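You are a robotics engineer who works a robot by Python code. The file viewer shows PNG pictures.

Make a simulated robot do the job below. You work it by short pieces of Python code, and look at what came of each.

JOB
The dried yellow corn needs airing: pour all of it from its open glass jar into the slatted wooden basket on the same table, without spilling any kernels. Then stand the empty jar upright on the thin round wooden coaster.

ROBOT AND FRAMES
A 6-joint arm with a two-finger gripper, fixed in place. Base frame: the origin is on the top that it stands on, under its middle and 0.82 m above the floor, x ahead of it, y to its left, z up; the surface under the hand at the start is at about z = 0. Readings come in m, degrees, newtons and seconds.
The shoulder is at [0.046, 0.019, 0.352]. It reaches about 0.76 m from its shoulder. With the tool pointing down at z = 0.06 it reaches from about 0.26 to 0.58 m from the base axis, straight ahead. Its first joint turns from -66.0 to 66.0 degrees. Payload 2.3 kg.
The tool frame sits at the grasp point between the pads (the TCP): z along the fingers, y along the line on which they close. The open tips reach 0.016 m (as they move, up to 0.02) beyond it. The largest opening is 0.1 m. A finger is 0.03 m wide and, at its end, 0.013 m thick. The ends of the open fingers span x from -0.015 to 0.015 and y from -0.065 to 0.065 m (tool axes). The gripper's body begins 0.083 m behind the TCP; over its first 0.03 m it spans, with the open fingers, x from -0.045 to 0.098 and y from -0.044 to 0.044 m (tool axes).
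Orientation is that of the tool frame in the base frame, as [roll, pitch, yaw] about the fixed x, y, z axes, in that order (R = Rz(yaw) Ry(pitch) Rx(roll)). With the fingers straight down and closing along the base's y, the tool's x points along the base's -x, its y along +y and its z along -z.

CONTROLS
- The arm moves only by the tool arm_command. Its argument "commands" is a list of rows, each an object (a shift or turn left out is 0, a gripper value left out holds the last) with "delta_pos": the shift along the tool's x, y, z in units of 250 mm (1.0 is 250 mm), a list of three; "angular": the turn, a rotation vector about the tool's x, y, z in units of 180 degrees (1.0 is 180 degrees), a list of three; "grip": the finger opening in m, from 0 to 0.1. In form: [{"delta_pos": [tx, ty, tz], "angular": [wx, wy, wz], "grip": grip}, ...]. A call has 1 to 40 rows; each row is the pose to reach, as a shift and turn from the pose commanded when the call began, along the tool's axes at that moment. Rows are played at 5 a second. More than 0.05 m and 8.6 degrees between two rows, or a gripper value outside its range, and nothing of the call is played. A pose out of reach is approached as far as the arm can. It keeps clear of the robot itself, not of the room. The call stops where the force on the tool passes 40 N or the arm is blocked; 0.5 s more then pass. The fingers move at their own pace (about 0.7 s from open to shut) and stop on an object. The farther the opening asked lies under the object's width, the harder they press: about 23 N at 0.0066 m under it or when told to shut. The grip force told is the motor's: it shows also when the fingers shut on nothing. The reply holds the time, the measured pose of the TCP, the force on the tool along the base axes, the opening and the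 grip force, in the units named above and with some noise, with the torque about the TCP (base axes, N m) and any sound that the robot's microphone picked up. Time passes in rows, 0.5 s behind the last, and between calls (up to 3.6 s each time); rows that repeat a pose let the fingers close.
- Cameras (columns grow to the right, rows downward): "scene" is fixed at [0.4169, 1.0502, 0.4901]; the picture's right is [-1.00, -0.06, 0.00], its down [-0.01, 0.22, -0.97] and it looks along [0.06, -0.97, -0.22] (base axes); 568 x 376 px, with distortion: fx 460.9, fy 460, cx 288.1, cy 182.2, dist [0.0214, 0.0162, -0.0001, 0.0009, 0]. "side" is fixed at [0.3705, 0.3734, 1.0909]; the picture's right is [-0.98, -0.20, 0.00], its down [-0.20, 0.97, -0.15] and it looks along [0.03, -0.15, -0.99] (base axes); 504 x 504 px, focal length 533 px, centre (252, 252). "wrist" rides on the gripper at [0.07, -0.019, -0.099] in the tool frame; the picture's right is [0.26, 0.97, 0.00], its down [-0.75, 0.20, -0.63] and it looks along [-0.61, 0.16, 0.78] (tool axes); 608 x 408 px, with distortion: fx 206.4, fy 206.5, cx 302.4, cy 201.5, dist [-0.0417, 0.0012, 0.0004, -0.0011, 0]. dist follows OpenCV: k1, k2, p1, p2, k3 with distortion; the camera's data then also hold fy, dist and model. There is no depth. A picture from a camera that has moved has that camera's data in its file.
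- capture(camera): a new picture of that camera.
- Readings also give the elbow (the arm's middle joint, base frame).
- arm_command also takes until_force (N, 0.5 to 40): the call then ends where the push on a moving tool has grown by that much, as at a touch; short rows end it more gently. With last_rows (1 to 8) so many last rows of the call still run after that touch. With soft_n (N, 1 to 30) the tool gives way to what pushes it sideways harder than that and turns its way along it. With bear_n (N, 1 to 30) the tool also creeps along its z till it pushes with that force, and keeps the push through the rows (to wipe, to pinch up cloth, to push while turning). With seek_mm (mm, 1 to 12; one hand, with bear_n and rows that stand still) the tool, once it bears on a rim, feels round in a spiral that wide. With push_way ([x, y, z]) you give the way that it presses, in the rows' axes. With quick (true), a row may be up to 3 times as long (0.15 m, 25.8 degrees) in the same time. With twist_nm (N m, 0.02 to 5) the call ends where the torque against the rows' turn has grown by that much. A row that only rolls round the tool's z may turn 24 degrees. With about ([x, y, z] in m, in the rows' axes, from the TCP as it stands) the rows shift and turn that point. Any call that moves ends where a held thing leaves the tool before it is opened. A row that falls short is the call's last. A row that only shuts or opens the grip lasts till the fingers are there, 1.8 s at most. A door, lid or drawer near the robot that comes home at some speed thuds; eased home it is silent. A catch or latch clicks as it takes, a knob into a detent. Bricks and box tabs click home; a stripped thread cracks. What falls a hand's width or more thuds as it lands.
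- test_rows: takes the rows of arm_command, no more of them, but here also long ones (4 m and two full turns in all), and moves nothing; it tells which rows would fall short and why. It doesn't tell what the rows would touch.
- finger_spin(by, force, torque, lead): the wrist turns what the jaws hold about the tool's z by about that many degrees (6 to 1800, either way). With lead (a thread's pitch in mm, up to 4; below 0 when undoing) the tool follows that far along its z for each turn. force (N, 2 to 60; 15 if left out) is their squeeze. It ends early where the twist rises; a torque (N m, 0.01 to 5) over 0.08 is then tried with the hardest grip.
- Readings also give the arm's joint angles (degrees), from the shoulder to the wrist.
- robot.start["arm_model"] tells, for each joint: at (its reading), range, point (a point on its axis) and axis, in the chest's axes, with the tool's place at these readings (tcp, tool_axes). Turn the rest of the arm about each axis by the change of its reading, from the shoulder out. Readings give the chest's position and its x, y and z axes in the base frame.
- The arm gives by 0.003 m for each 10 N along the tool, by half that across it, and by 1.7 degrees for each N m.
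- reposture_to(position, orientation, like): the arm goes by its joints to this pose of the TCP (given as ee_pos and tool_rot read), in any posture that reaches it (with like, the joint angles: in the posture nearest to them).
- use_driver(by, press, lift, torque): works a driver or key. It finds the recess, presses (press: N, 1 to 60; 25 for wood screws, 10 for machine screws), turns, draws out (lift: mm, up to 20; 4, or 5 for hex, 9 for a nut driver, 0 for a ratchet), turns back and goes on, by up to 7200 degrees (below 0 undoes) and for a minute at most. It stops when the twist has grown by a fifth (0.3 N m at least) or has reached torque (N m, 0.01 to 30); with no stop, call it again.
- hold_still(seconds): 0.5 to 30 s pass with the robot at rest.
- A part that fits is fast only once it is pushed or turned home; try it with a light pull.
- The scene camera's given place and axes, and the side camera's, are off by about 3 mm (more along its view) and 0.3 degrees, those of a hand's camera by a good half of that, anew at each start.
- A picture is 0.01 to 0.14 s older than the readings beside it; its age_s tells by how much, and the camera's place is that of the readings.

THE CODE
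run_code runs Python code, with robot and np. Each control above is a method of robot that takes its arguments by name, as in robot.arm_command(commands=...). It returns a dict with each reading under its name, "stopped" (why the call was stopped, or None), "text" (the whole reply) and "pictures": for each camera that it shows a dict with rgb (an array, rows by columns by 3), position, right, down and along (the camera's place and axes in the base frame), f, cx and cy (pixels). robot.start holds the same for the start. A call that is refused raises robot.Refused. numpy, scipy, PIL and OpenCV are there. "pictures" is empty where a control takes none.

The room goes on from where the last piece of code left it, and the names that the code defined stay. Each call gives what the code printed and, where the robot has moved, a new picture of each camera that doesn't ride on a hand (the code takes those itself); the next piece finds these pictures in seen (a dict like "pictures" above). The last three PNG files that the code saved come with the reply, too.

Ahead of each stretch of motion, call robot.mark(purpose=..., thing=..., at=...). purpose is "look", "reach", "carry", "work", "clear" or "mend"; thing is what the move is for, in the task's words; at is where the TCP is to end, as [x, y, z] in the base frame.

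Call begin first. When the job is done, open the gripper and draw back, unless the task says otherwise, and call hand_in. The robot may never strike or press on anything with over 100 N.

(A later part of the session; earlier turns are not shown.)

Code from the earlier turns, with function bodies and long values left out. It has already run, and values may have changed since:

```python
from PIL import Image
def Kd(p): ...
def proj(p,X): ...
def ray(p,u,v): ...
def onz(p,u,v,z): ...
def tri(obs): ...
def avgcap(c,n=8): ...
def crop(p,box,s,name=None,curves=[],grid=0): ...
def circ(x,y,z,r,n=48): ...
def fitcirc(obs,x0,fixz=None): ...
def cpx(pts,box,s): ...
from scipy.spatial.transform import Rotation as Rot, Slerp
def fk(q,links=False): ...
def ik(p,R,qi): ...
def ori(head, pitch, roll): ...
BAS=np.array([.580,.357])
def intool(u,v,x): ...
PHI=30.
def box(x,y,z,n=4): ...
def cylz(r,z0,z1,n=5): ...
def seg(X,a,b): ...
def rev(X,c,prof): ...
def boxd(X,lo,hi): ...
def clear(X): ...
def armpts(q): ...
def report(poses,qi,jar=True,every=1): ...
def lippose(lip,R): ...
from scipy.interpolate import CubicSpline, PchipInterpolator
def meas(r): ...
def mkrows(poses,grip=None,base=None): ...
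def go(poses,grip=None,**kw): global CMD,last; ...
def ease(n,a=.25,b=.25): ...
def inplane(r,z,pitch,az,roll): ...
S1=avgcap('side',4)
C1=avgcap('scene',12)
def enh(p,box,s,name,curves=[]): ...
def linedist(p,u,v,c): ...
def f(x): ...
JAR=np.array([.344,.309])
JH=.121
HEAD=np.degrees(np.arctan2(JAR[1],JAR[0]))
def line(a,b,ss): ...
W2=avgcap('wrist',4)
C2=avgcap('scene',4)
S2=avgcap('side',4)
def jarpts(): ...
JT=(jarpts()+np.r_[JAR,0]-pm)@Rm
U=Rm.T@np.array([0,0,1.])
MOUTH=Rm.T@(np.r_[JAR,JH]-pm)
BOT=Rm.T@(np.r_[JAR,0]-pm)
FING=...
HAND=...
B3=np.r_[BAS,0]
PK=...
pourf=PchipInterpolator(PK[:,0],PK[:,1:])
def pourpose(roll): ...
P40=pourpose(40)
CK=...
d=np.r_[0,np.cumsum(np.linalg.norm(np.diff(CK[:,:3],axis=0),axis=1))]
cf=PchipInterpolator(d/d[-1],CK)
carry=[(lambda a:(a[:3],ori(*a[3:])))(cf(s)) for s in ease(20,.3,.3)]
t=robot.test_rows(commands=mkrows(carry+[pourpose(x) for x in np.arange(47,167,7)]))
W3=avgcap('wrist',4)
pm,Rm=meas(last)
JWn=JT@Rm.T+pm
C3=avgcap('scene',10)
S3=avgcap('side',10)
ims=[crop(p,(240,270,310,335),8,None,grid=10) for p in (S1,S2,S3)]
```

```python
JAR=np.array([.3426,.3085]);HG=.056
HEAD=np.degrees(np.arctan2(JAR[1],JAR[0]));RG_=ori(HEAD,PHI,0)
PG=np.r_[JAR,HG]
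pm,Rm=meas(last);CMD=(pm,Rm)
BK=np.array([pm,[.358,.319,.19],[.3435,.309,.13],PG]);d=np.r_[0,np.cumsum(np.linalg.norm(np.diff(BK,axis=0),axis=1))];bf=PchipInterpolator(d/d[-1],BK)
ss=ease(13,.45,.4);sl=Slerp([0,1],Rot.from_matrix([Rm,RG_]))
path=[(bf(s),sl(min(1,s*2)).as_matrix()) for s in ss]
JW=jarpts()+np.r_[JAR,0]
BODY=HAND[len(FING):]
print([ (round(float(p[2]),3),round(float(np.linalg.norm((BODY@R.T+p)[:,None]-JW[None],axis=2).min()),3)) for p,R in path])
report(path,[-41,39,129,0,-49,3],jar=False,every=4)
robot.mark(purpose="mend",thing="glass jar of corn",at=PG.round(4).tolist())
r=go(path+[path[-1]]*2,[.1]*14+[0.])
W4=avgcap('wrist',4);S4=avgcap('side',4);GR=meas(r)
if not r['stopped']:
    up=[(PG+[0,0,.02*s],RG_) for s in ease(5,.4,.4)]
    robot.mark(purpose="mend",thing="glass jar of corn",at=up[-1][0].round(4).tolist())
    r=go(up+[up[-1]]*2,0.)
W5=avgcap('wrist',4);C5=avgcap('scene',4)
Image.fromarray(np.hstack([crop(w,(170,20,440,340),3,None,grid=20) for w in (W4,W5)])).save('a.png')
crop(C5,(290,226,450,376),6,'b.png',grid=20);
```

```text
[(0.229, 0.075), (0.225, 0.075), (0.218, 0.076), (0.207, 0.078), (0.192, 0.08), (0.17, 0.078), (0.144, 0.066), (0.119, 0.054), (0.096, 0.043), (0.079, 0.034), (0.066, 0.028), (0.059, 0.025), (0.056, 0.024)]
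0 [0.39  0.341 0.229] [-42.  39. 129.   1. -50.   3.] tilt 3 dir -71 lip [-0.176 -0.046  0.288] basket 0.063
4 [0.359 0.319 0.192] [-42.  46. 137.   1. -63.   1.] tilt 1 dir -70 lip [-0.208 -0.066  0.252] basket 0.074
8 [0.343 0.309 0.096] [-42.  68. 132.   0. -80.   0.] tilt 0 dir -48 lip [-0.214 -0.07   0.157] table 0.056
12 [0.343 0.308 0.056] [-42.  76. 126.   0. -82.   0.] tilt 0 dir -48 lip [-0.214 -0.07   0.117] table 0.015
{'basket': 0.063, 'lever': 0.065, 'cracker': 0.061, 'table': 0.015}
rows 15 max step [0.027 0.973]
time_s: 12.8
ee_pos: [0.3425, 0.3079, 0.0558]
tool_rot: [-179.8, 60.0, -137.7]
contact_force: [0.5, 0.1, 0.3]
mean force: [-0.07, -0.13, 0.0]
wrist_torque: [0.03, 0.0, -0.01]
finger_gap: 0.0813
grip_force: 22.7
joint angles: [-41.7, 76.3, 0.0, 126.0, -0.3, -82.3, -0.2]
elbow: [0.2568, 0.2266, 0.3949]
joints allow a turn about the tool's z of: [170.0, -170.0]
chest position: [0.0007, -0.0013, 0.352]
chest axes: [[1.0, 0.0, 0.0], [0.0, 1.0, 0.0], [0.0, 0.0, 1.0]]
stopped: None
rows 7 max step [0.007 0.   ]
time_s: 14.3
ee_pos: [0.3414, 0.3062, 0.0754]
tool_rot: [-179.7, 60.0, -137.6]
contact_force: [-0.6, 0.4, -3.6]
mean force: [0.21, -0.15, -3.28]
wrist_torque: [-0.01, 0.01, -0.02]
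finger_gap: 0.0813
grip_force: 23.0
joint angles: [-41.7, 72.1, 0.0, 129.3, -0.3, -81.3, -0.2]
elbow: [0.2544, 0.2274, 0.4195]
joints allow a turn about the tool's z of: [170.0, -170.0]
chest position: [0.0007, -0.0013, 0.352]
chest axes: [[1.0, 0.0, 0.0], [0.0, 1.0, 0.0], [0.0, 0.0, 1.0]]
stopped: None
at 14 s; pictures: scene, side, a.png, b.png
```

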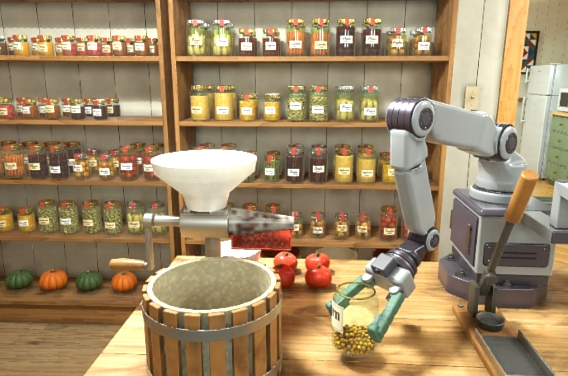

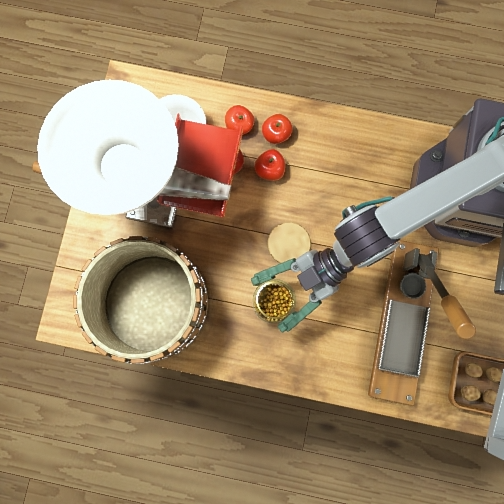

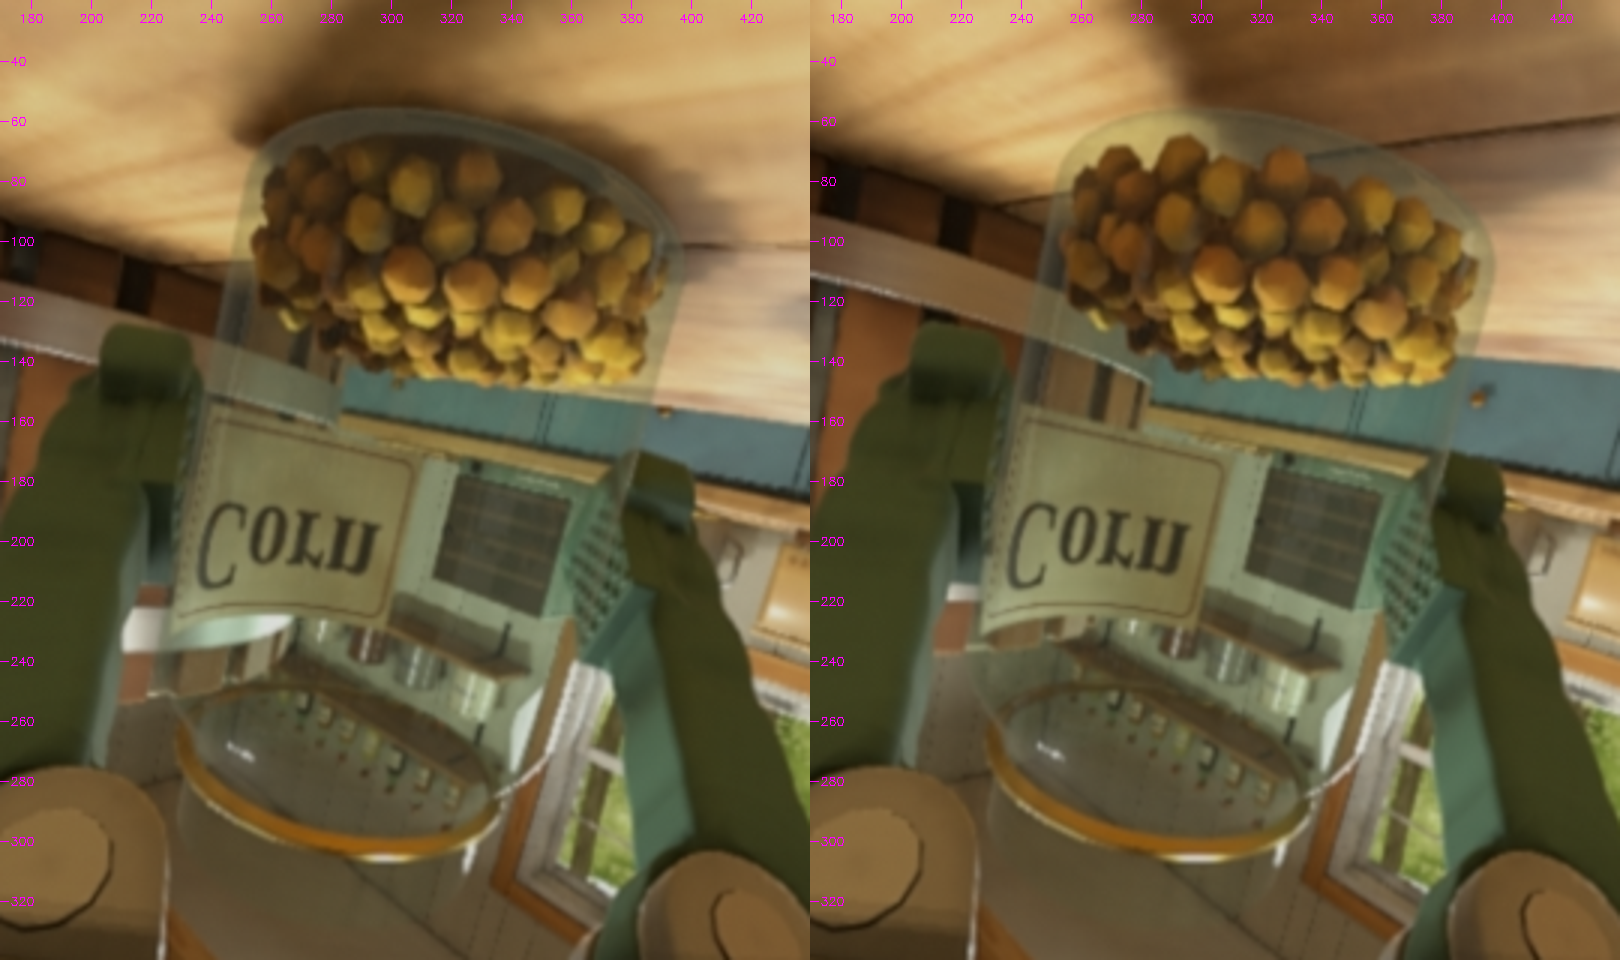

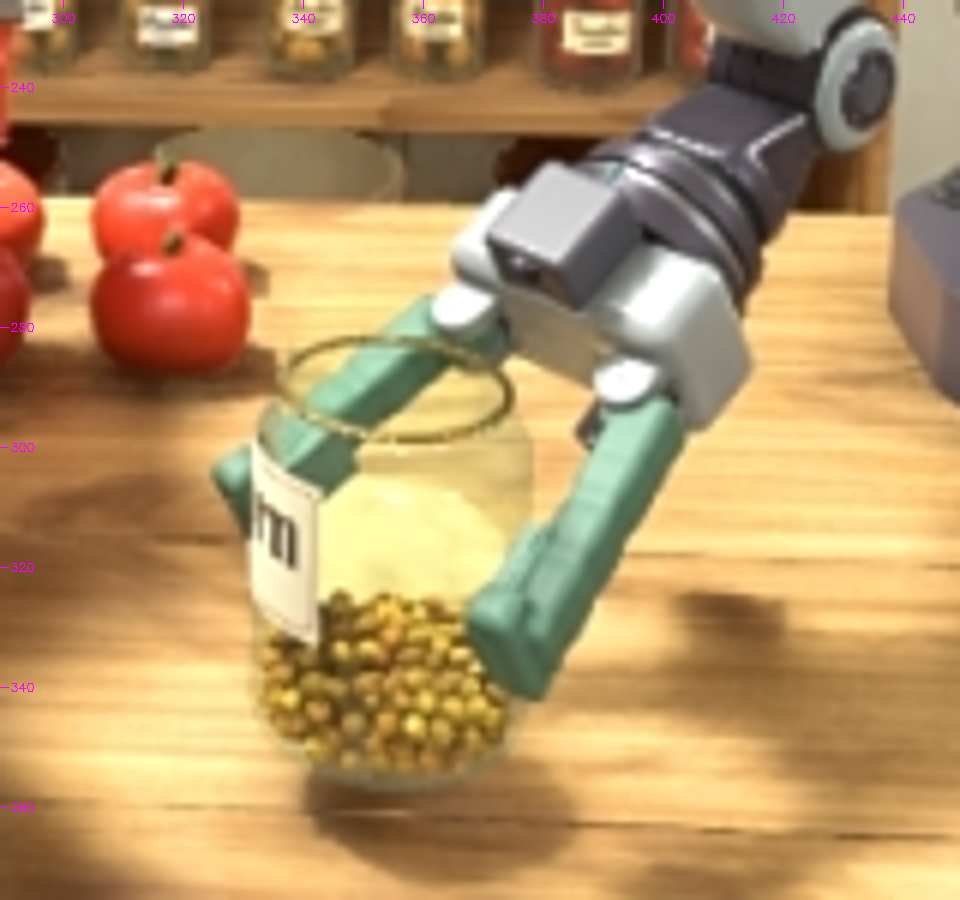

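```python
pm,Rm=GR
JT=(jarpts()+np.r_[JAR,0]-pm)@Rm;U=Rm.T@np.array([0,0,1.]);MOUTH=Rm.T@(np.r_[JAR,JH]-pm);BOT=Rm.T@(np.r_[JAR,0]-pm)
P40=pourpose(40)
pc=CMD[0]
CK=np.array([[*pc,HEAD,PHI,0],[pc[0]+.003,pc[1]+.003,.14,HEAD,PHI,0],[.385,.335,.225,41,29,2],[.47,.39,.262,37,27,16],[*P40[0],31,23,40]])
d=np.r_[0,np.cumsum(np.linalg.norm(np.diff(CK[:,:3],axis=0),axis=1))];cf=PchipInterpolator(d/d[-1],CK)
carry=[(lambda a:(a[:3],ori(*a[3:])))(cf(s)) for s in ease(22,.3,.3)]
report(carry,[-42,72,129,0,-82,0],every=7)
robot.mark(purpose="carry",thing="glass jar of corn",at=P40[0].round(4).tolist())
r=go(carry,0.)
W6=avgcap('wrist',4);C6=avgcap('scene',4);S6=avgcap('side',4)
pm,Rm=meas(last);JWn=JT@Rm.T+pm
Image.fromarray(np.hstack([crop(w,(170,20,440,340),3,None,grid=20) for w in (W5,W6)])).save('a.png')
crop(C6,(120,130,380,376),4,'b.png',[JWn],grid=20);crop(S6,(50,190,270,420),5,'c.png',[JWn[-24:]],grid=20);
```

```text
0 [0.343 0.309 0.078] [-42.  72. 129.   0. -81.   0.] tilt 0 dir -48 lip [-0.216 -0.072  0.143] j_table 0.022
7 [0.361 0.321 0.191] [-42.  46. 136.   0. -62.   1.] tilt 1 dir -78 lip [-0.212 -0.068  0.256] j_basket 0.065
14 [0.486 0.399 0.262] [-41.  45. 100.   9. -29.  14.] tilt 17 dir -70 lip [-0.076 -0.004  0.315] j_basket 0.036
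21 [0.567 0.442 0.258] [-41.  60.  69.  29. -18.  16.] tilt 36 dir -79 lip [0.    0.022 0.292] j_basket 0.032
{'basket': 0.05, 'lever': 0.069, 'cracker': 0.078, 'table': 0.037, 'j_basket': 0.032, 'j_table': 0.022}
rows 22 max step [0.027 5.414]
time_s: 19.0
ee_pos: [0.5675, 0.4399, 0.257]
tool_rot: [123.6, 45.1, 146.3]
contact_force: [-0.3, -0.8, -3.0]
wrist_torque: [-0.01, 0.03, -0.01]
finger_gap: 0.0813
grip_force: 22.5
joint angles: [-40.4, 60.2, 0.0, 69.7, 27.5, -18.7, 17.1]
elbow: [0.2441, 0.2059, 0.4764]
joints allow a turn about the tool's z of: [150.0, -190.0]
chest position: [0.0007, -0.0013, 0.352]
chest axes: [[1.0, 0.0, 0.0], [0.0, 1.0, 0.0], [0.0, 0.0, 1.0]]
stopped: None
at 19 s; pictures: scene, side, a.png, b.png, c.png
```

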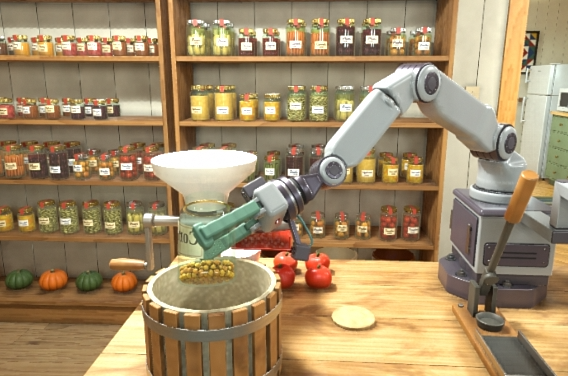

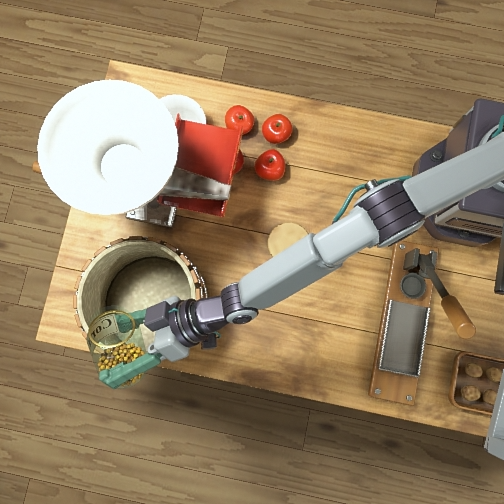

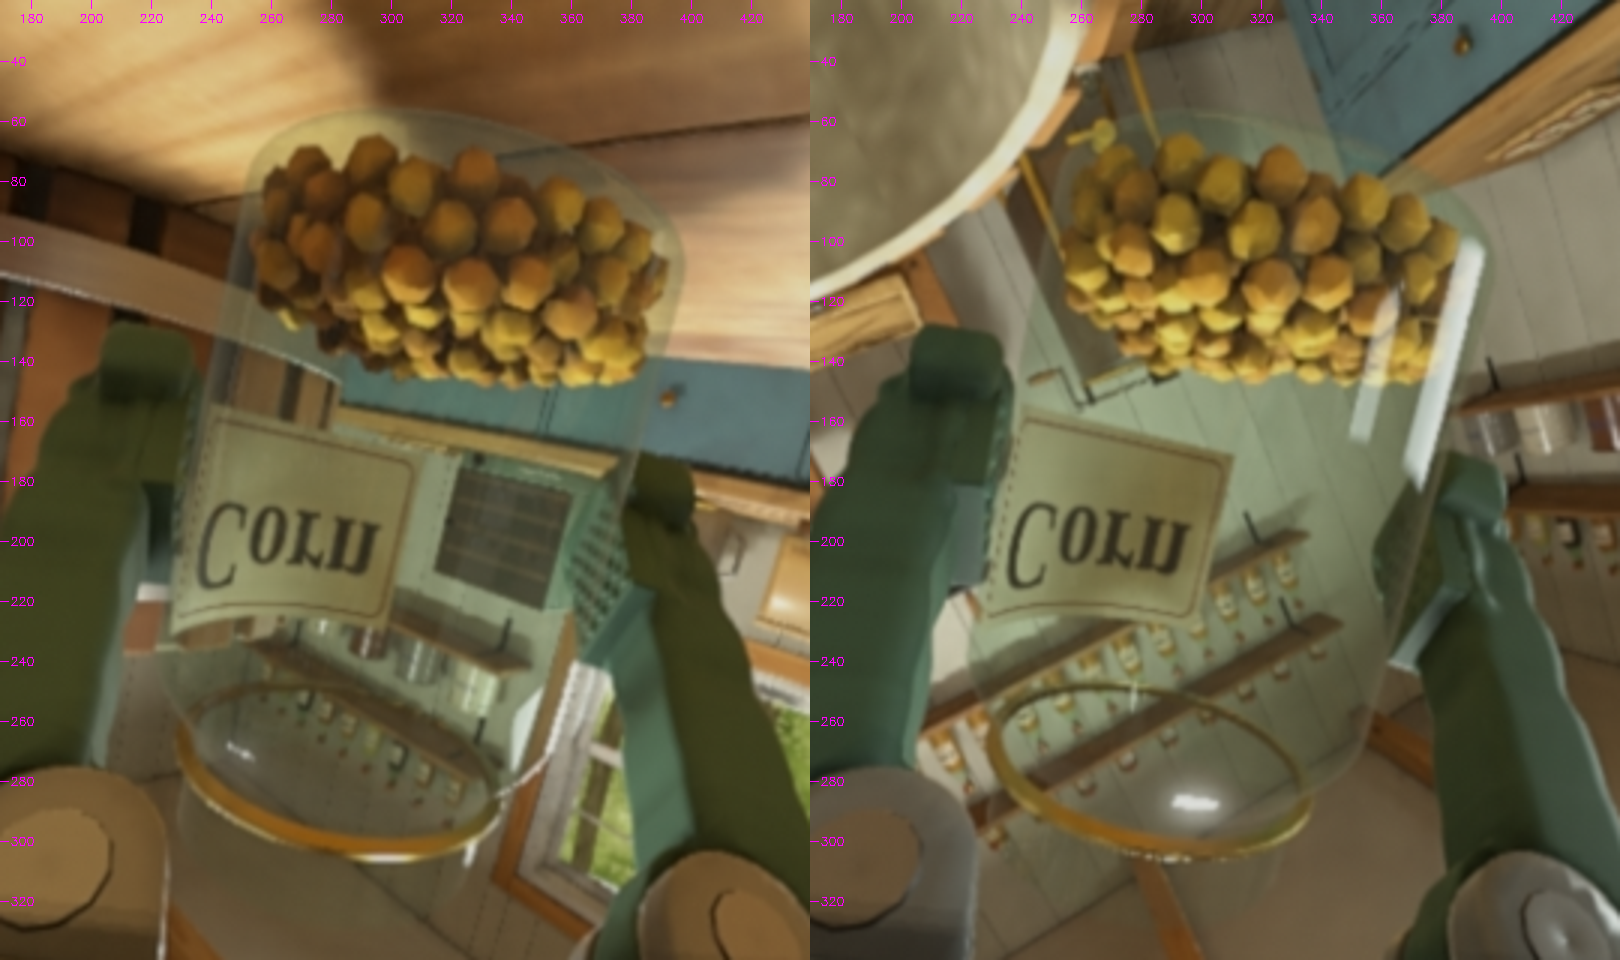

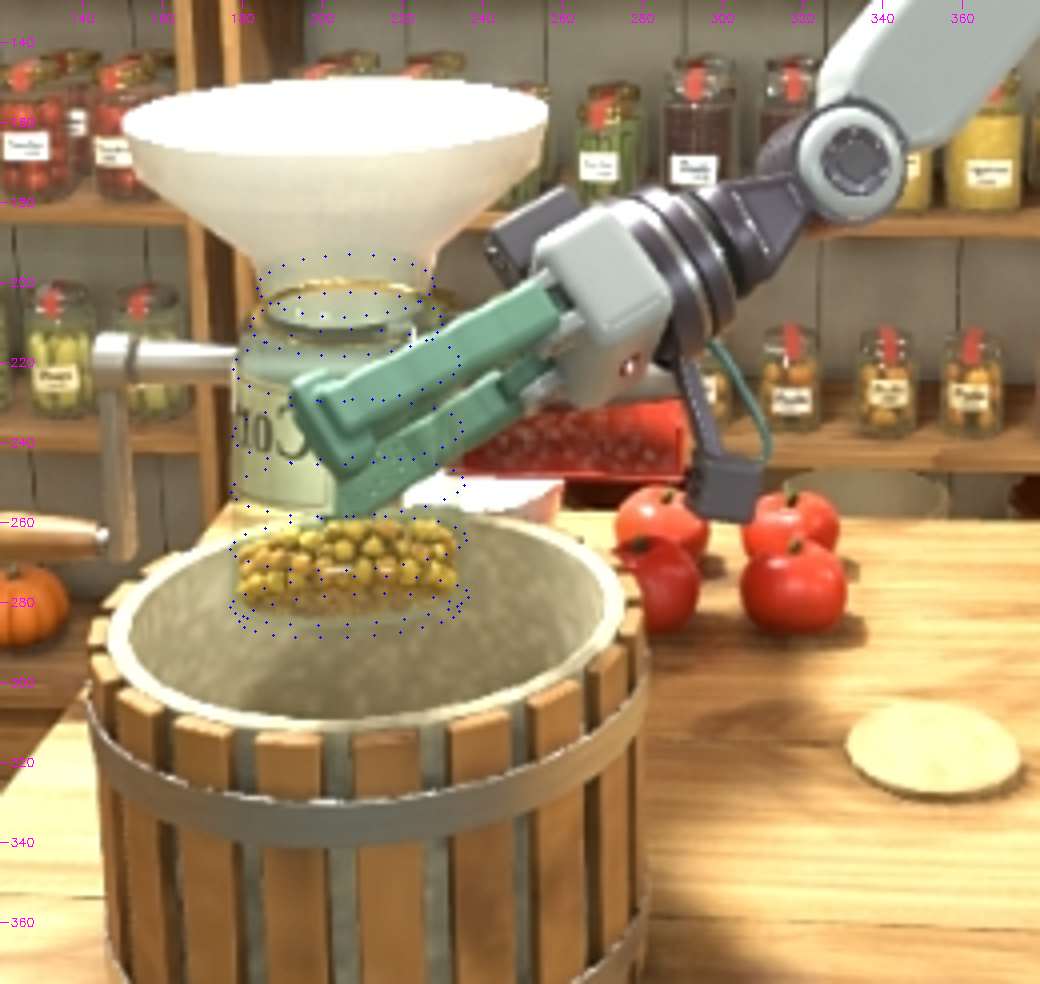

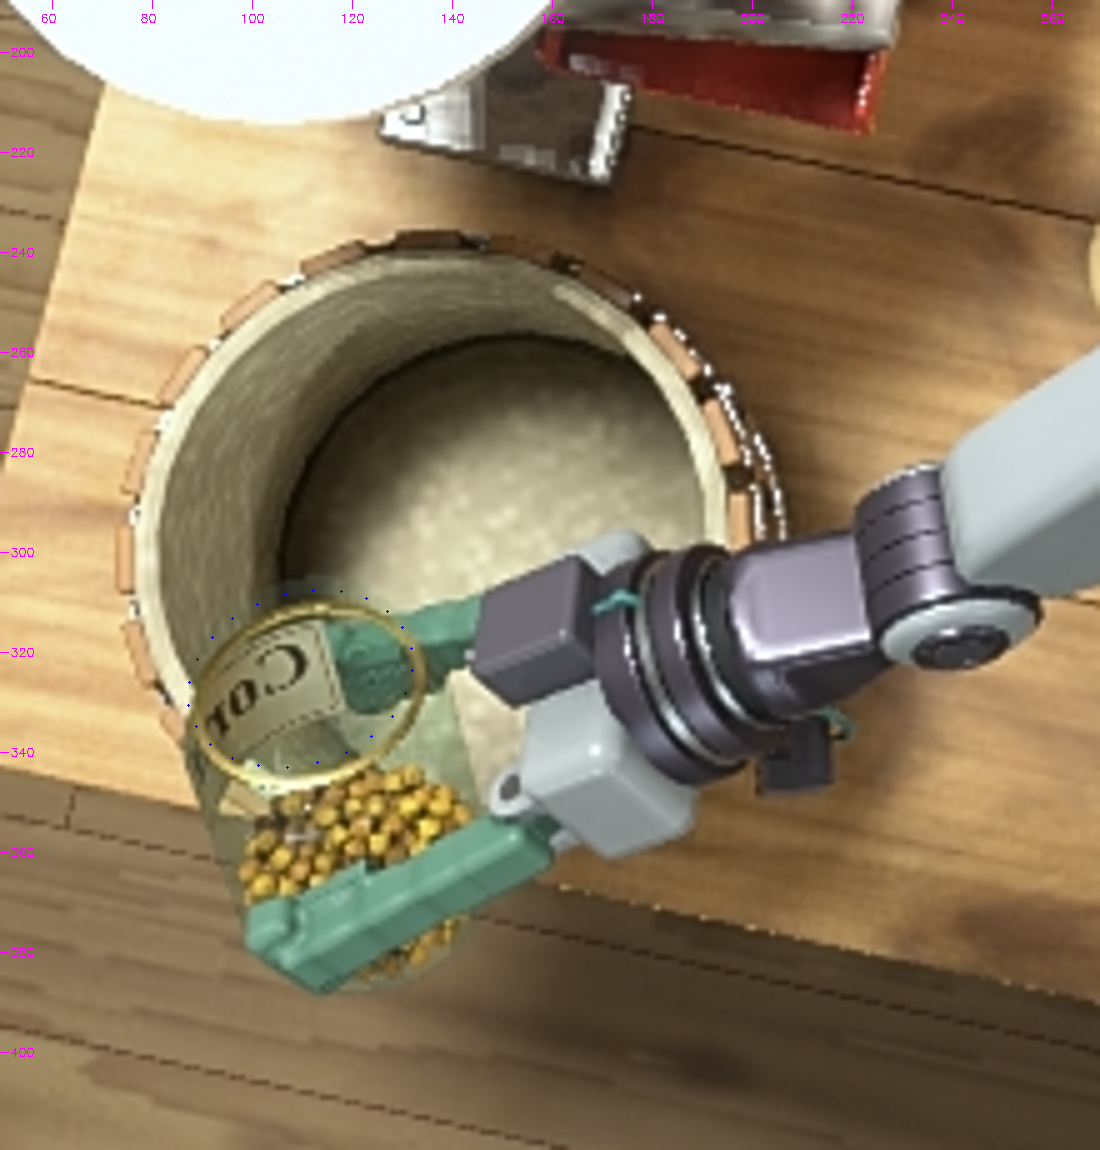

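```python
steps=np.r_[2.5,4.5,5.5,5.5,5.5,5,4.5,4,3.5,np.full(13,2.7),3,3.2,3.5,3.8,4,4,4,4,4,4,4,3.8,3,1.8,.8]
rolls=40+np.cumsum(steps)*126/steps.sum();print(len(rolls),rolls.round(0))
pour=[pourpose(x) for x in rolls]
report(pour,[-41,60,69,29,-18,16],every=6)
robot.mark(purpose="work",thing="pour the corn into the slatted wooden basket",at=pour[-1][0].round(4).tolist())
r=go(pour+[pour[-1]]*3,0.)
W7=avgcap('wrist',4);C7=avgcap('scene',4);S7=avgcap('side',4)
crop(W7,(120,0,480,408),3,'a.png',grid=20)
crop(C7,(120,130,380,376),4,'b.png',grid=20);crop(S7,(50,190,270,420),5,'c.png',grid=20);
```

```text
37 [ 42.  47.  52.  58.  63.  68.  73.  77.  80.  83.  86.  88.  91.  94.
  96.  99. 102. 105. 107. 110. 113. 115. 118. 121. 125. 129. 133. 137.
 141. 145. 149. 153. 157. 160. 163. 165. 166.]
0 [0.568 0.442 0.257] [-41.  61.  69.  29. -19.  19.] tilt 39 dir -80 lip [0.    0.021 0.288] j_basket 0.03
6 [0.578 0.438 0.248] [-41.  65.  69.  25. -30.  54.] tilt 68 dir -89 lip [0.    0.009 0.243] j_basket 0.029
12 [0.581 0.43  0.244] [-40.  66.  70.  20. -36.  77.] tilt 85 dir -92 lip [0.    0.005 0.218] basket 0.026
18 [0.584 0.42  0.245] [-39.  67.  72.  17. -42.  96.] tilt 100 dir -95 lip [0.    0.005 0.202] basket 0.032
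24 [0.586 0.406 0.25 ] [-38.  68.  75.  13. -49. 117.] tilt 118 dir -99 lip [0.    0.007 0.192] basket 0.042
30 [0.586 0.381 0.261] [-35.  69.  79.   7. -63. 145.] tilt 141 dir -106 lip [0.002 0.008 0.19 ] basket 0.038
36 [0.583 0.358 0.268] [-32.  71.  81.   2. -75. 165.] tilt 159 dir -115 lip [0.006 0.006 0.196] basket 0.029
{'basket': 0.026, 'funnel': 0.062, 'mill': 0.042, 'j_basket': 0.026}
rows 40 max step [0.006 5.858]
time_s: 27.5
ee_pos: [0.5836, 0.3568, 0.2677]
tool_rot: [46.9, -71.0, 161.3]
contact_force: [0.2, 0.2, -2.3]
mean force: [-0.11, 0.07, -2.65]
wrist_torque: [0.03, -0.02, 0.0]
finger_gap: 0.0813
grip_force: 22.6
joint angles: [-32.1, 71.3, 0.0, 80.6, 2.3, -74.8, 164.7]
elbow: [0.2908, 0.1822, 0.4231]
joints allow a turn about the tool's z of: [0.0, -330.0]
chest position: [0.0007, -0.0013, 0.352]
chest axes: [[1.0, 0.0, 0.0], [0.0, 1.0, 0.0], [0.0, 0.0, 1.0]]
stopped: None
at 28 s; pictures: scene, side, a.png, b.png, c.png
```

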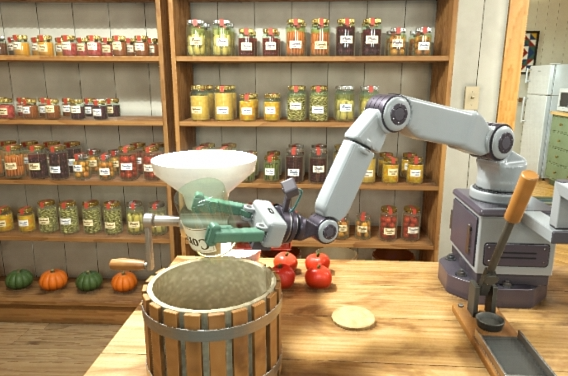

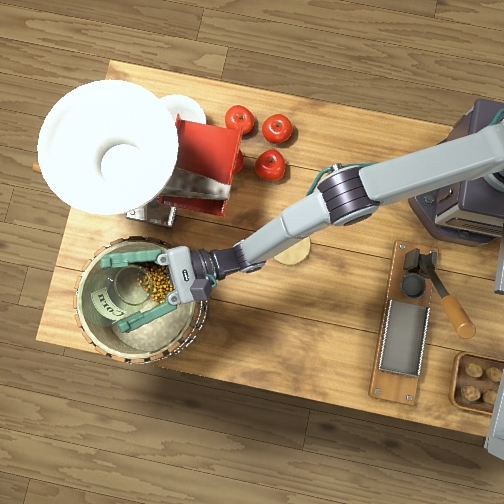

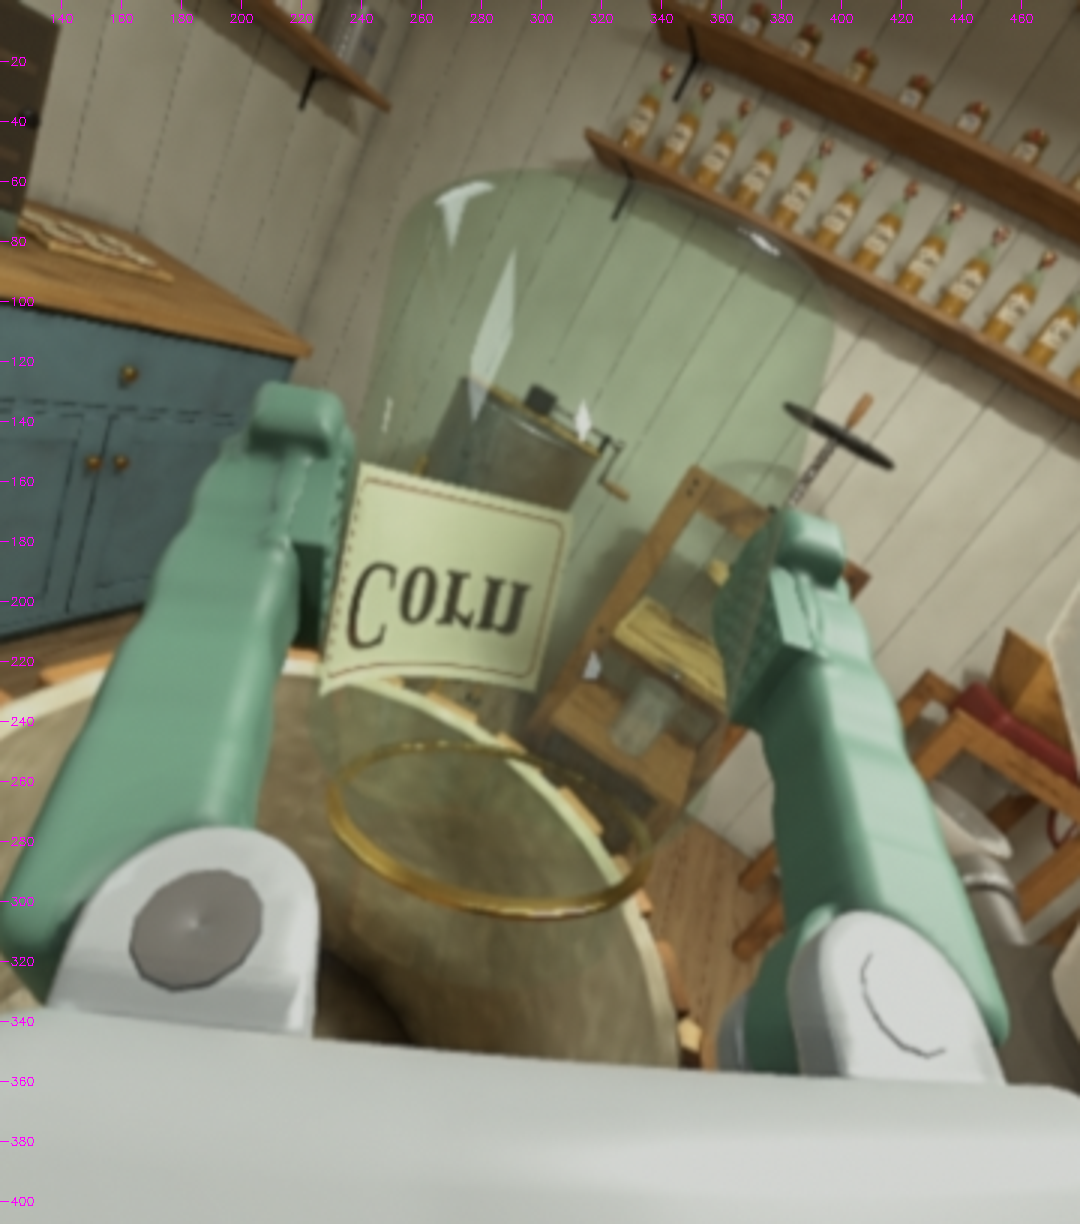

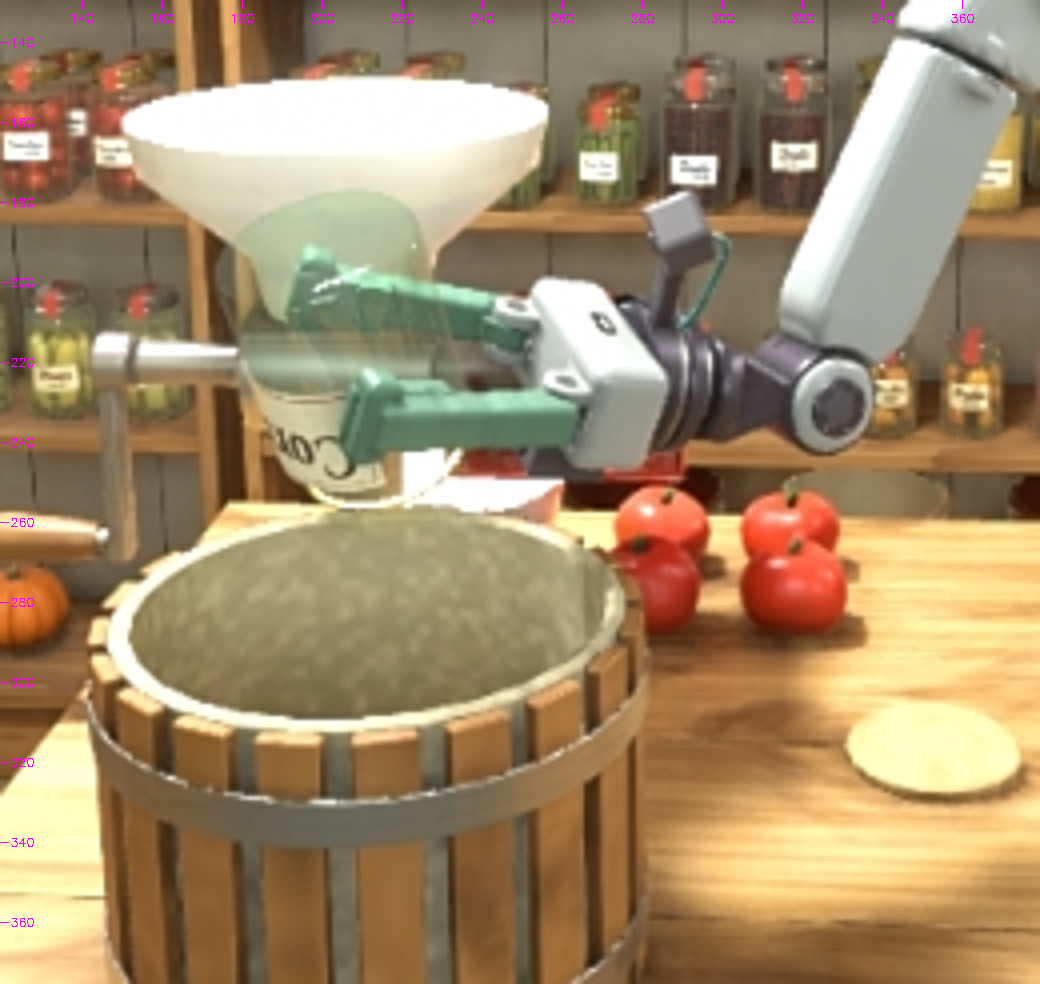

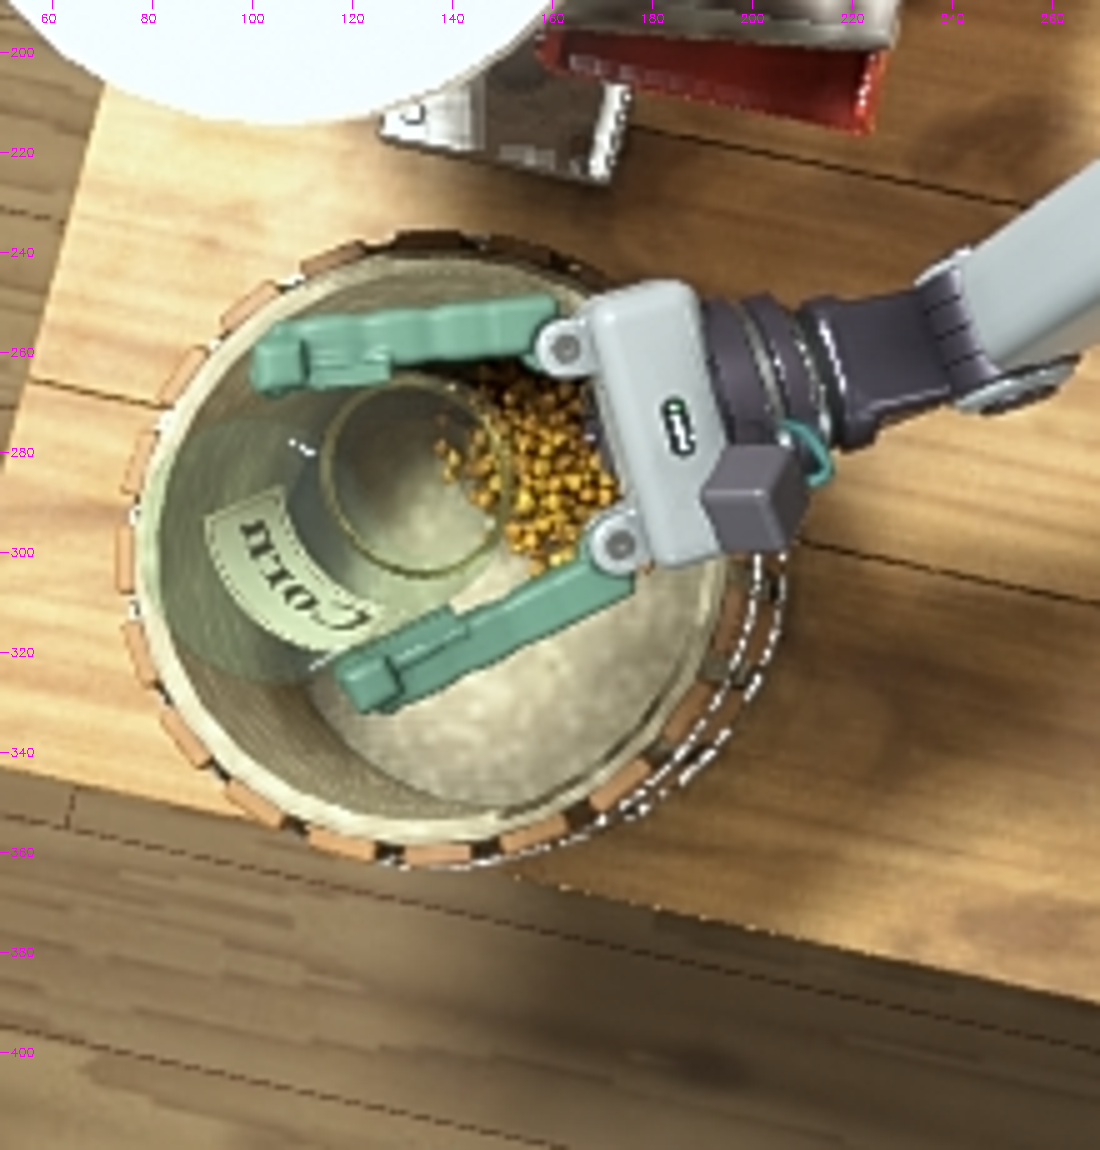

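```python
C7=avgcap('scene',10)
crop(C7,(325,298,385,338),16,'a.png',[circ(.3325,.180,z,.0442,60) for z in (0,.006)],grid=5)
COA=np.array([.3332,.1803]);CT=.006;HP=60.
RP=Rot.from_euler('z',HP-HEAD,degrees=True).as_matrix()@RG_
Rz_=Rot.from_euler('z',HP-HEAD,degrees=True).as_matrix()
PP=np.r_[COA,CT]-Rz_@(np.r_[JAR,0]-PG)     # same hold as at the pick-up
print(PP)
pc=CMD[0];HOV=PP+[0,0,.009]
RK=np.array([[*pc,30,-13,166],[.535,.35,.276,33,3,116],[.46,.32,.262,38,17,62],[.385,.26,.205,47,27,17],[.342,.195,.128,58,30,1],[*HOV,HP,30,0]])
tk=[0,.24,.48,.70,.88,1];rf=PchipInterpolator(tk,RK)
back=[(lambda a:(a[:3],ori(*a[3:])))(rf(s)) for s in ease(36,.12,.22)]
qb=report(back,[-32,71,81,2,-75,165],every=2)
hp=np.array([np.cos(np.radians(HP)),np.sin(np.radians(HP)),0])
UK=np.array([[*PP,HP,30,0],[*(PP-.022*hp+[0,0,.045]),HP,36,0],[*(PP-.032*hp+[0,0,.115]),HP,53,0],[*(PP-.03*hp+[0,0,.2]),HP,68,0]])
uf=PchipInterpolator([0,.25,.6,1],UK)
out=[(lambda a:(a[:3],ori(*a[3:])))(uf(s)) for s in ease(12,.35,.3)]
report(out,qb,jar=False)
JW=jarpts()+np.r_[COA,CT]
print([round(float(np.linalg.norm((BODY@R.T+p)[:,None]-JW[None],axis=2).min()),3) for p,R in out])
t=robot.test_rows(commands=mkrows(back+[(PP,RP)],0.));print(t['text'])
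```

```text
[0.3332 0.1803 0.062 ]
0 [0.582 0.358 0.269] [-32.  71.  81.   2. -75. 164.] tilt 158 dir -114 lip [0.005 0.005 0.196] basket 0.03
2 [0.577 0.357 0.271] [-33.  69.  84.   2. -73. 158.] tilt 152 dir -108 lip [-0.002 -0.001  0.198] basket 0.037
4 [0.567 0.356 0.274] [-33.  64.  90.   2. -71. 146.] tilt 141 dir -100 lip [-0.016 -0.017  0.203] mill 0.05
6 [0.553 0.354 0.275] [-33.  60.  96.   1. -68. 132.] tilt 127 dir -95 lip [-0.029 -0.036  0.211] mill 0.059
8 [0.538 0.351 0.276] [-33.  56. 101.   1. -65. 118.] tilt 113 dir -91 lip [-0.043 -0.054  0.221] basket 0.063
10 [0.52  0.346 0.275] [-34.  52. 107.  -0. -62. 104.] tilt 98 dir -88 lip [-0.057 -0.071  0.234] basket 0.059
12 [0.499 0.338 0.272] [-34.  48. 113.  -2. -60.  89.] tilt 83 dir -84 lip [-0.074 -0.087  0.248] basket 0.054
14 [0.477 0.328 0.267] [-34.  45. 118.  -4. -59.  74.] tilt 68 dir -80 lip [-0.091 -0.1    0.261] basket 0.043
16 [0.454 0.317 0.26 ] [-33.  42. 124.  -6. -58.  60.] tilt 54 dir -76 lip [-0.108 -0.109  0.273] j_basket 0.038
18 [0.431 0.301 0.247] [-32.  41. 130. -10. -59.  45.] tilt 39 dir -71 lip [-0.127 -0.118  0.277] j_basket 0.034
20 [0.407 0.282 0.228] [-29.  41. 135. -15. -62.  29.] tilt 26 dir -65 lip [-0.149 -0.126  0.272] j_basket 0.041
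22 [0.386 0.261 0.206] [-26.  44. 140. -20. -67.  16.] tilt 16 dir -58 lip [-0.169 -0.137  0.26 ] mill 0.041
24 [0.367 0.235 0.18 ] [-20.  50. 143. -28. -73.   2.] tilt 8 dir -51 lip [-0.188 -0.153  0.24 ] mill 0.04
26 [0.35  0.208 0.15 ] [-13.  57. 144. -38. -76. -11.] tilt 3 dir -41 lip [-0.204 -0.171  0.214] mill 0.046
28 [0.34  0.192 0.12 ] [ -8.  64. 142. -43. -78. -19.] tilt 1 dir -32 lip [-0.212 -0.182  0.185] mill 0.055
30 [0.336 0.184 0.097] [ -6.  70. 139. -45. -79. -23.] tilt 0 dir -31 lip [-0.217 -0.188  0.162] j_table 0.041
32 [0.334 0.181 0.08 ] [ -5.  74. 137. -46. -80. -25.] tilt 0 dir -30 lip [-0.219 -0.191  0.145] j_table 0.024
34 [0.333 0.18  0.072] [ -5.  76. 135. -46. -80. -25.] tilt 0 dir -30 lip [-0.219 -0.192  0.137] j_table 0.016
35 [0.333 0.18  0.071] [ -5.  76. 135. -46. -80. -25.] tilt 0 dir -30 lip [-0.219 -0.192  0.136] j_table 0.015
{'basket': 0.03, 'funnel': 0.062, 'mill': 0.04, 'tomato': 0.047, 'table': 0.03, 'j_basket': 0.034, 'j_funnel': 0.063, 'j_mill': 0.052, 'j_tomato': 0.08, 'j_table': 0.015}
0 [0.332 0.179 0.065] [ -5.  77. 134. -46. -80. -26.] tilt 0 dir 35 lip [-0.221 -0.159  0.13 ] table 0.024
1 [0.33  0.175 0.072] [ -4.  75. 136. -46. -79. -26.] tilt 1 dir 54 lip [-0.231 -0.155  0.137] table 0.034
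2 [0.326 0.168 0.085] [ -3.  71. 140. -46. -77. -26.] tilt 3 dir 58 lip [-0.235 -0.158  0.149] table 0.05
3 [0.323 0.162 0.104] [ -3.  65. 144. -45. -73. -25.] tilt 6 dir 59 lip [-0.238 -0.162  0.166] tomato 0.061
4 [0.32  0.157 0.128] [ -4.  55. 148. -44. -64. -21.] tilt 11 dir 59 lip [-0.238 -0.162  0.186] mill 0.075
5 [0.318 0.154 0.153] [ -7.  43. 149. -45. -51. -12.] tilt 17 dir 60 lip [-0.237 -0.16   0.206] mill 0.077
6 [0.317 0.153 0.178] [-10.  32. 148. -51. -36.   1.] tilt 23 dir 60 lip [-0.235 -0.156  0.225] mill 0.078
7 [0.317 0.153 0.204] [-12.  23. 145. -68. -25.  23.] tilt 28 dir 60 lip [-0.233 -0.153  0.246] mill 0.078
8 [0.317 0.153 0.229] [ -15.   16.  141. -100.  -19.   59.] tilt 33 dir 60 lip [-0.231 -0.15   0.266] mill 0.078
9 [0.318 0.154 0.247] [ -16.   12.  137. -127.  -21.   87.] tilt 36 dir 60 lip [-0.23  -0.148  0.281] mill 0.079
10 [0.318 0.154 0.258] [ -17.   10.  135. -139.  -23.  100.] tilt 37 dir 60 lip [-0.229 -0.146  0.29 ] mill 0.081
11 [0.318 0.154 0.262] [ -17.   10.  134. -142.  -24.  104.] tilt 38 dir 60 lip [-0.229 -0.146  0.293] mill 0.082
{'mill': 0.074, 'tomato': 0.044, 'table': 0.024}
[0.026, 0.034, 0.046, 0.062, 0.08, 0.101, 0.124, 0.149, 0.175, 0.194, 0.206, 0.209]
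rows 37 max step [0.022 8.468]
every row is in reach
at 28 s; pictures: scene, side, a.png
```

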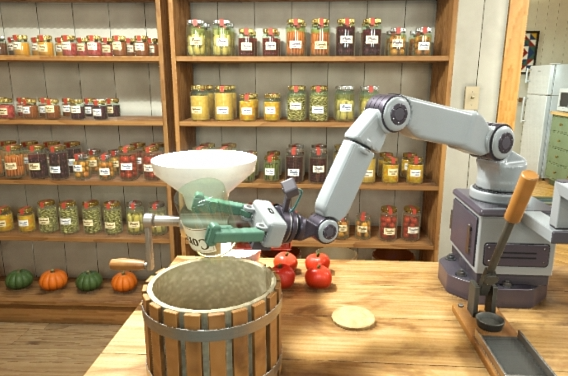

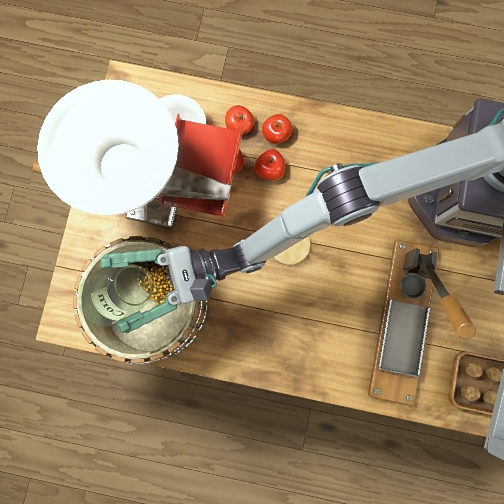

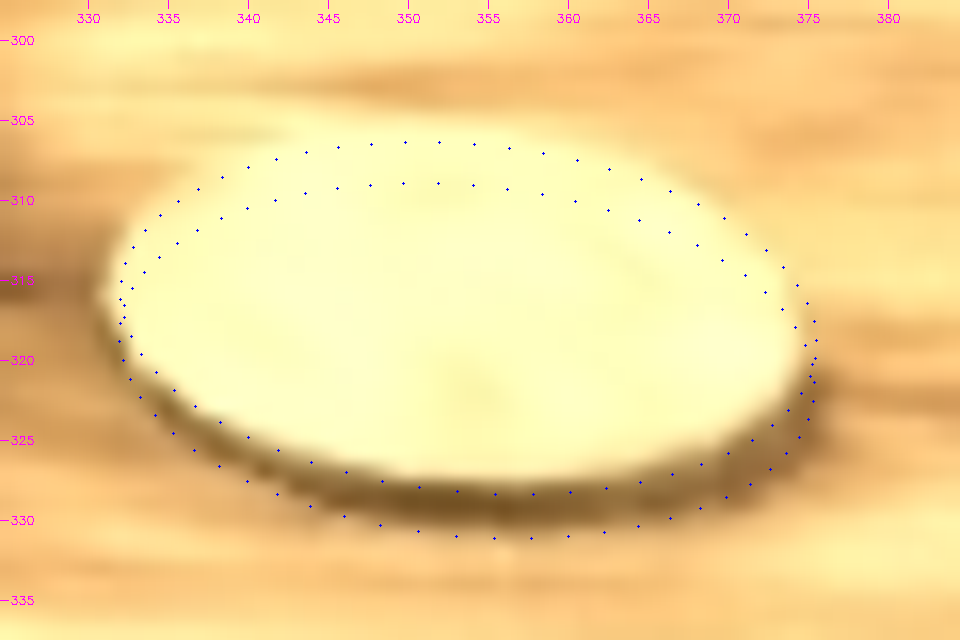

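```python
COA=np.array([.3338,.1802]);HP=70.
Rz_=Rot.from_euler('z',HP-HEAD,degrees=True).as_matrix();RP=Rz_@RG_
PP=np.r_[COA,CT]-Rz_@(np.r_[JAR,0]-PG)
pc=CMD[0];HOV=PP+[0,0,.009]
RK=np.array([[*pc,30,-13,166],[.535,.35,.276,33,3,116],[.46,.32,.262,39,17,63],[.385,.26,.205,51,27,18],[.342,.196,.128,66,30,1],[*HOV,HP,30,0]])
rf=PchipInterpolator(tk,RK)
back=[(lambda a:(a[:3],ori(*a[3:])))(rf(s)) for s in ease(38,.12,.22)]
qb=report(back,[-32,71,81,2,-75,165],every=3)
hp=np.array([np.cos(np.radians(HP)),np.sin(np.radians(HP)),0])
out=[(PP+s*(-.115*hp+[0,0,.085]),RP) for s in ease(8,.4,.4)]
report(out,qb,jar=False)
rows=mkrows(back,0.)
t=robot.test_rows(commands=rows);print(t['text'])
if 'every row is in reach' in t['text']:
    robot.mark(purpose="carry",thing="empty jar to the round wooden coaster",at=PP.round(4).tolist())
    r=go(back,0.)
    W8=avgcap('wrist',4);C8=avgcap('scene',6);S8=avgcap('side',6)
    pm,Rm=meas(r);print('jar bottom',pm+Rm@BOT,'axis',Rm@U)
    crop(W8,(170,0,450,340),3,'a.png',grid=20)
    crop(C8,(300,230,420,345),8,'b.png',grid=10);crop(S8,(245,195,335,285),10,'c.png',grid=10)
```

```text
0 [0.582 0.358 0.269] [-32.  71.  81.   2. -75. 164.] tilt 158 dir -114 lip [0.005 0.005 0.196] basket 0.03
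3 [0.574 0.357 0.272] [-33.  67.  86.   2. -72. 154.] tilt 148 dir -105 lip [-0.007 -0.007  0.2  ] basket 0.042
6 [0.556 0.354 0.275] [-33.  61.  95.   2. -68. 134.] tilt 130 dir -96 lip [-0.027 -0.033  0.209] mill 0.057
9 [0.534 0.35  0.276] [-33.  55. 102.   0. -64. 115.] tilt 110 dir -90 lip [-0.046 -0.058  0.224] basket 0.062
12 [0.506 0.341 0.273] [-34.  49. 111.  -2. -61.  94.] tilt 89 dir -85 lip [-0.068 -0.081  0.243] basket 0.057
15 [0.475 0.327 0.266] [-33.  45. 119.  -5. -59.  74.] tilt 68 dir -79 lip [-0.091 -0.1    0.261] basket 0.043
18 [0.443 0.31  0.254] [-32.  41. 127. -10. -58.  54.] tilt 48 dir -72 lip [-0.115 -0.113  0.275] j_basket 0.036
21 [0.409 0.283 0.229] [-28.  41. 134. -19. -62.  32.] tilt 28 dir -62 lip [-0.144 -0.125  0.272] j_basket 0.041
24 [0.379 0.253 0.198] [-22.  46. 140. -30. -67.  12.] tilt 14 dir -52 lip [-0.172 -0.14   0.254] mill 0.041
27 [0.353 0.215 0.158] [-11.  54. 141. -45. -71.  -8.] tilt 4 dir -37 lip [-0.198 -0.163  0.22 ] mill 0.045
30 [0.339 0.191 0.115] [ -5.  64. 136. -54. -71. -18.] tilt 1 dir -23 lip [-0.211 -0.178  0.18 ] tomato 0.04
33 [0.335 0.182 0.086] [ -2.  70. 132. -58. -71. -22.] tilt 0 dir -21 lip [-0.216 -0.185  0.151] j_table 0.03
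36 [0.334 0.18  0.072] [ -2.  73. 130. -59. -71. -23.] tilt 0 dir -20 lip [-0.216 -0.187  0.137] j_table 0.016
37 [0.334 0.18  0.071] [ -2.  74. 130. -59. -71. -23.] tilt 0 dir -20 lip [-0.216 -0.187  0.136] j_table 0.015
{'basket': 0.03, 'funnel': 0.062, 'mill': 0.041, 'tomato': 0.031, 'table': 0.03, 'j_basket': 0.035, 'j_funnel': 0.063, 'j_mill': 0.051, 'j_tomato': 0.08, 'j_table': 0.015}
0 [0.333 0.177 0.065] [ -1.  75. 129. -59. -71. -24.] tilt 0 dir -20 lip [-0.217 -0.191  0.13 ] table 0.024
1 [0.329 0.166 0.073] [  1.  73. 131. -61. -70. -25.] tilt 0 dir -20 lip [-0.221 -0.201  0.138] table 0.032
2 [0.322 0.148 0.087] [  5.  71. 134. -64. -69. -26.] tilt 0 dir -20 lip [-0.228 -0.219  0.152] tomato 0.041
3 [0.314 0.126 0.105] [ 10.  67. 138. -68. -67. -27.] tilt 0 dir -20 lip [-0.236 -0.241  0.17 ] tomato 0.042
4 [0.306 0.104 0.122] [ 16.  64. 141. -73. -65. -27.] tilt 0 dir -20 lip [-0.244 -0.264  0.187] tomato 0.045
5 [0.3   0.086 0.136] [ 20.  60. 142. -77. -63. -26.] tilt 0 dir -20 lip [-0.25  -0.281  0.201] tomato 0.051
6 [0.296 0.076 0.144] [ 23.  58. 143. -80. -61. -25.] tilt 0 dir -20 lip [-0.254 -0.292  0.209] tomato 0.059
7 [0.294 0.072 0.147] [ 23.  57. 144. -81. -61. -24.] tilt 0 dir -20 lip [-0.256 -0.295  0.212] tomato 0.062
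{'mill': 0.078, 'tomato': 0.031, 'table': 0.024}
rows 38 max step [0.021 8.151]
every row is in reach
rows 38 max step [0.021 8.151]
time_s: 35.4
ee_pos: [0.3353, 0.178, 0.0717]
tool_rot: [-179.5, 59.8, -109.7]
contact_force: [0.2, -0.1, -2.1]
wrist_torque: [0.0, 0.01, 0.01]
finger_gap: 0.0813
grip_force: 22.6
joint angles: [-1.3, 73.6, 0.0, 129.8, -58.5, -70.6, -23.3]
elbow: [0.3392, 0.0051, 0.4099]
joints allow a turn about the tool's z of: [190.0, -150.0]
chest position: [0.0007, -0.0013, 0.352]
chest axes: [[1.0, 0.0, 0.0], [0.0, 1.0, 0.0], [0.0, 0.0, 1.0]]
stopped: None
jar bottom [0.33518099 0.17834465 0.01589788] axis [-0.00128607  0.00417443  0.99999046]
at 35 s; pictures: scene, side, a.png, b.png, c.png
```

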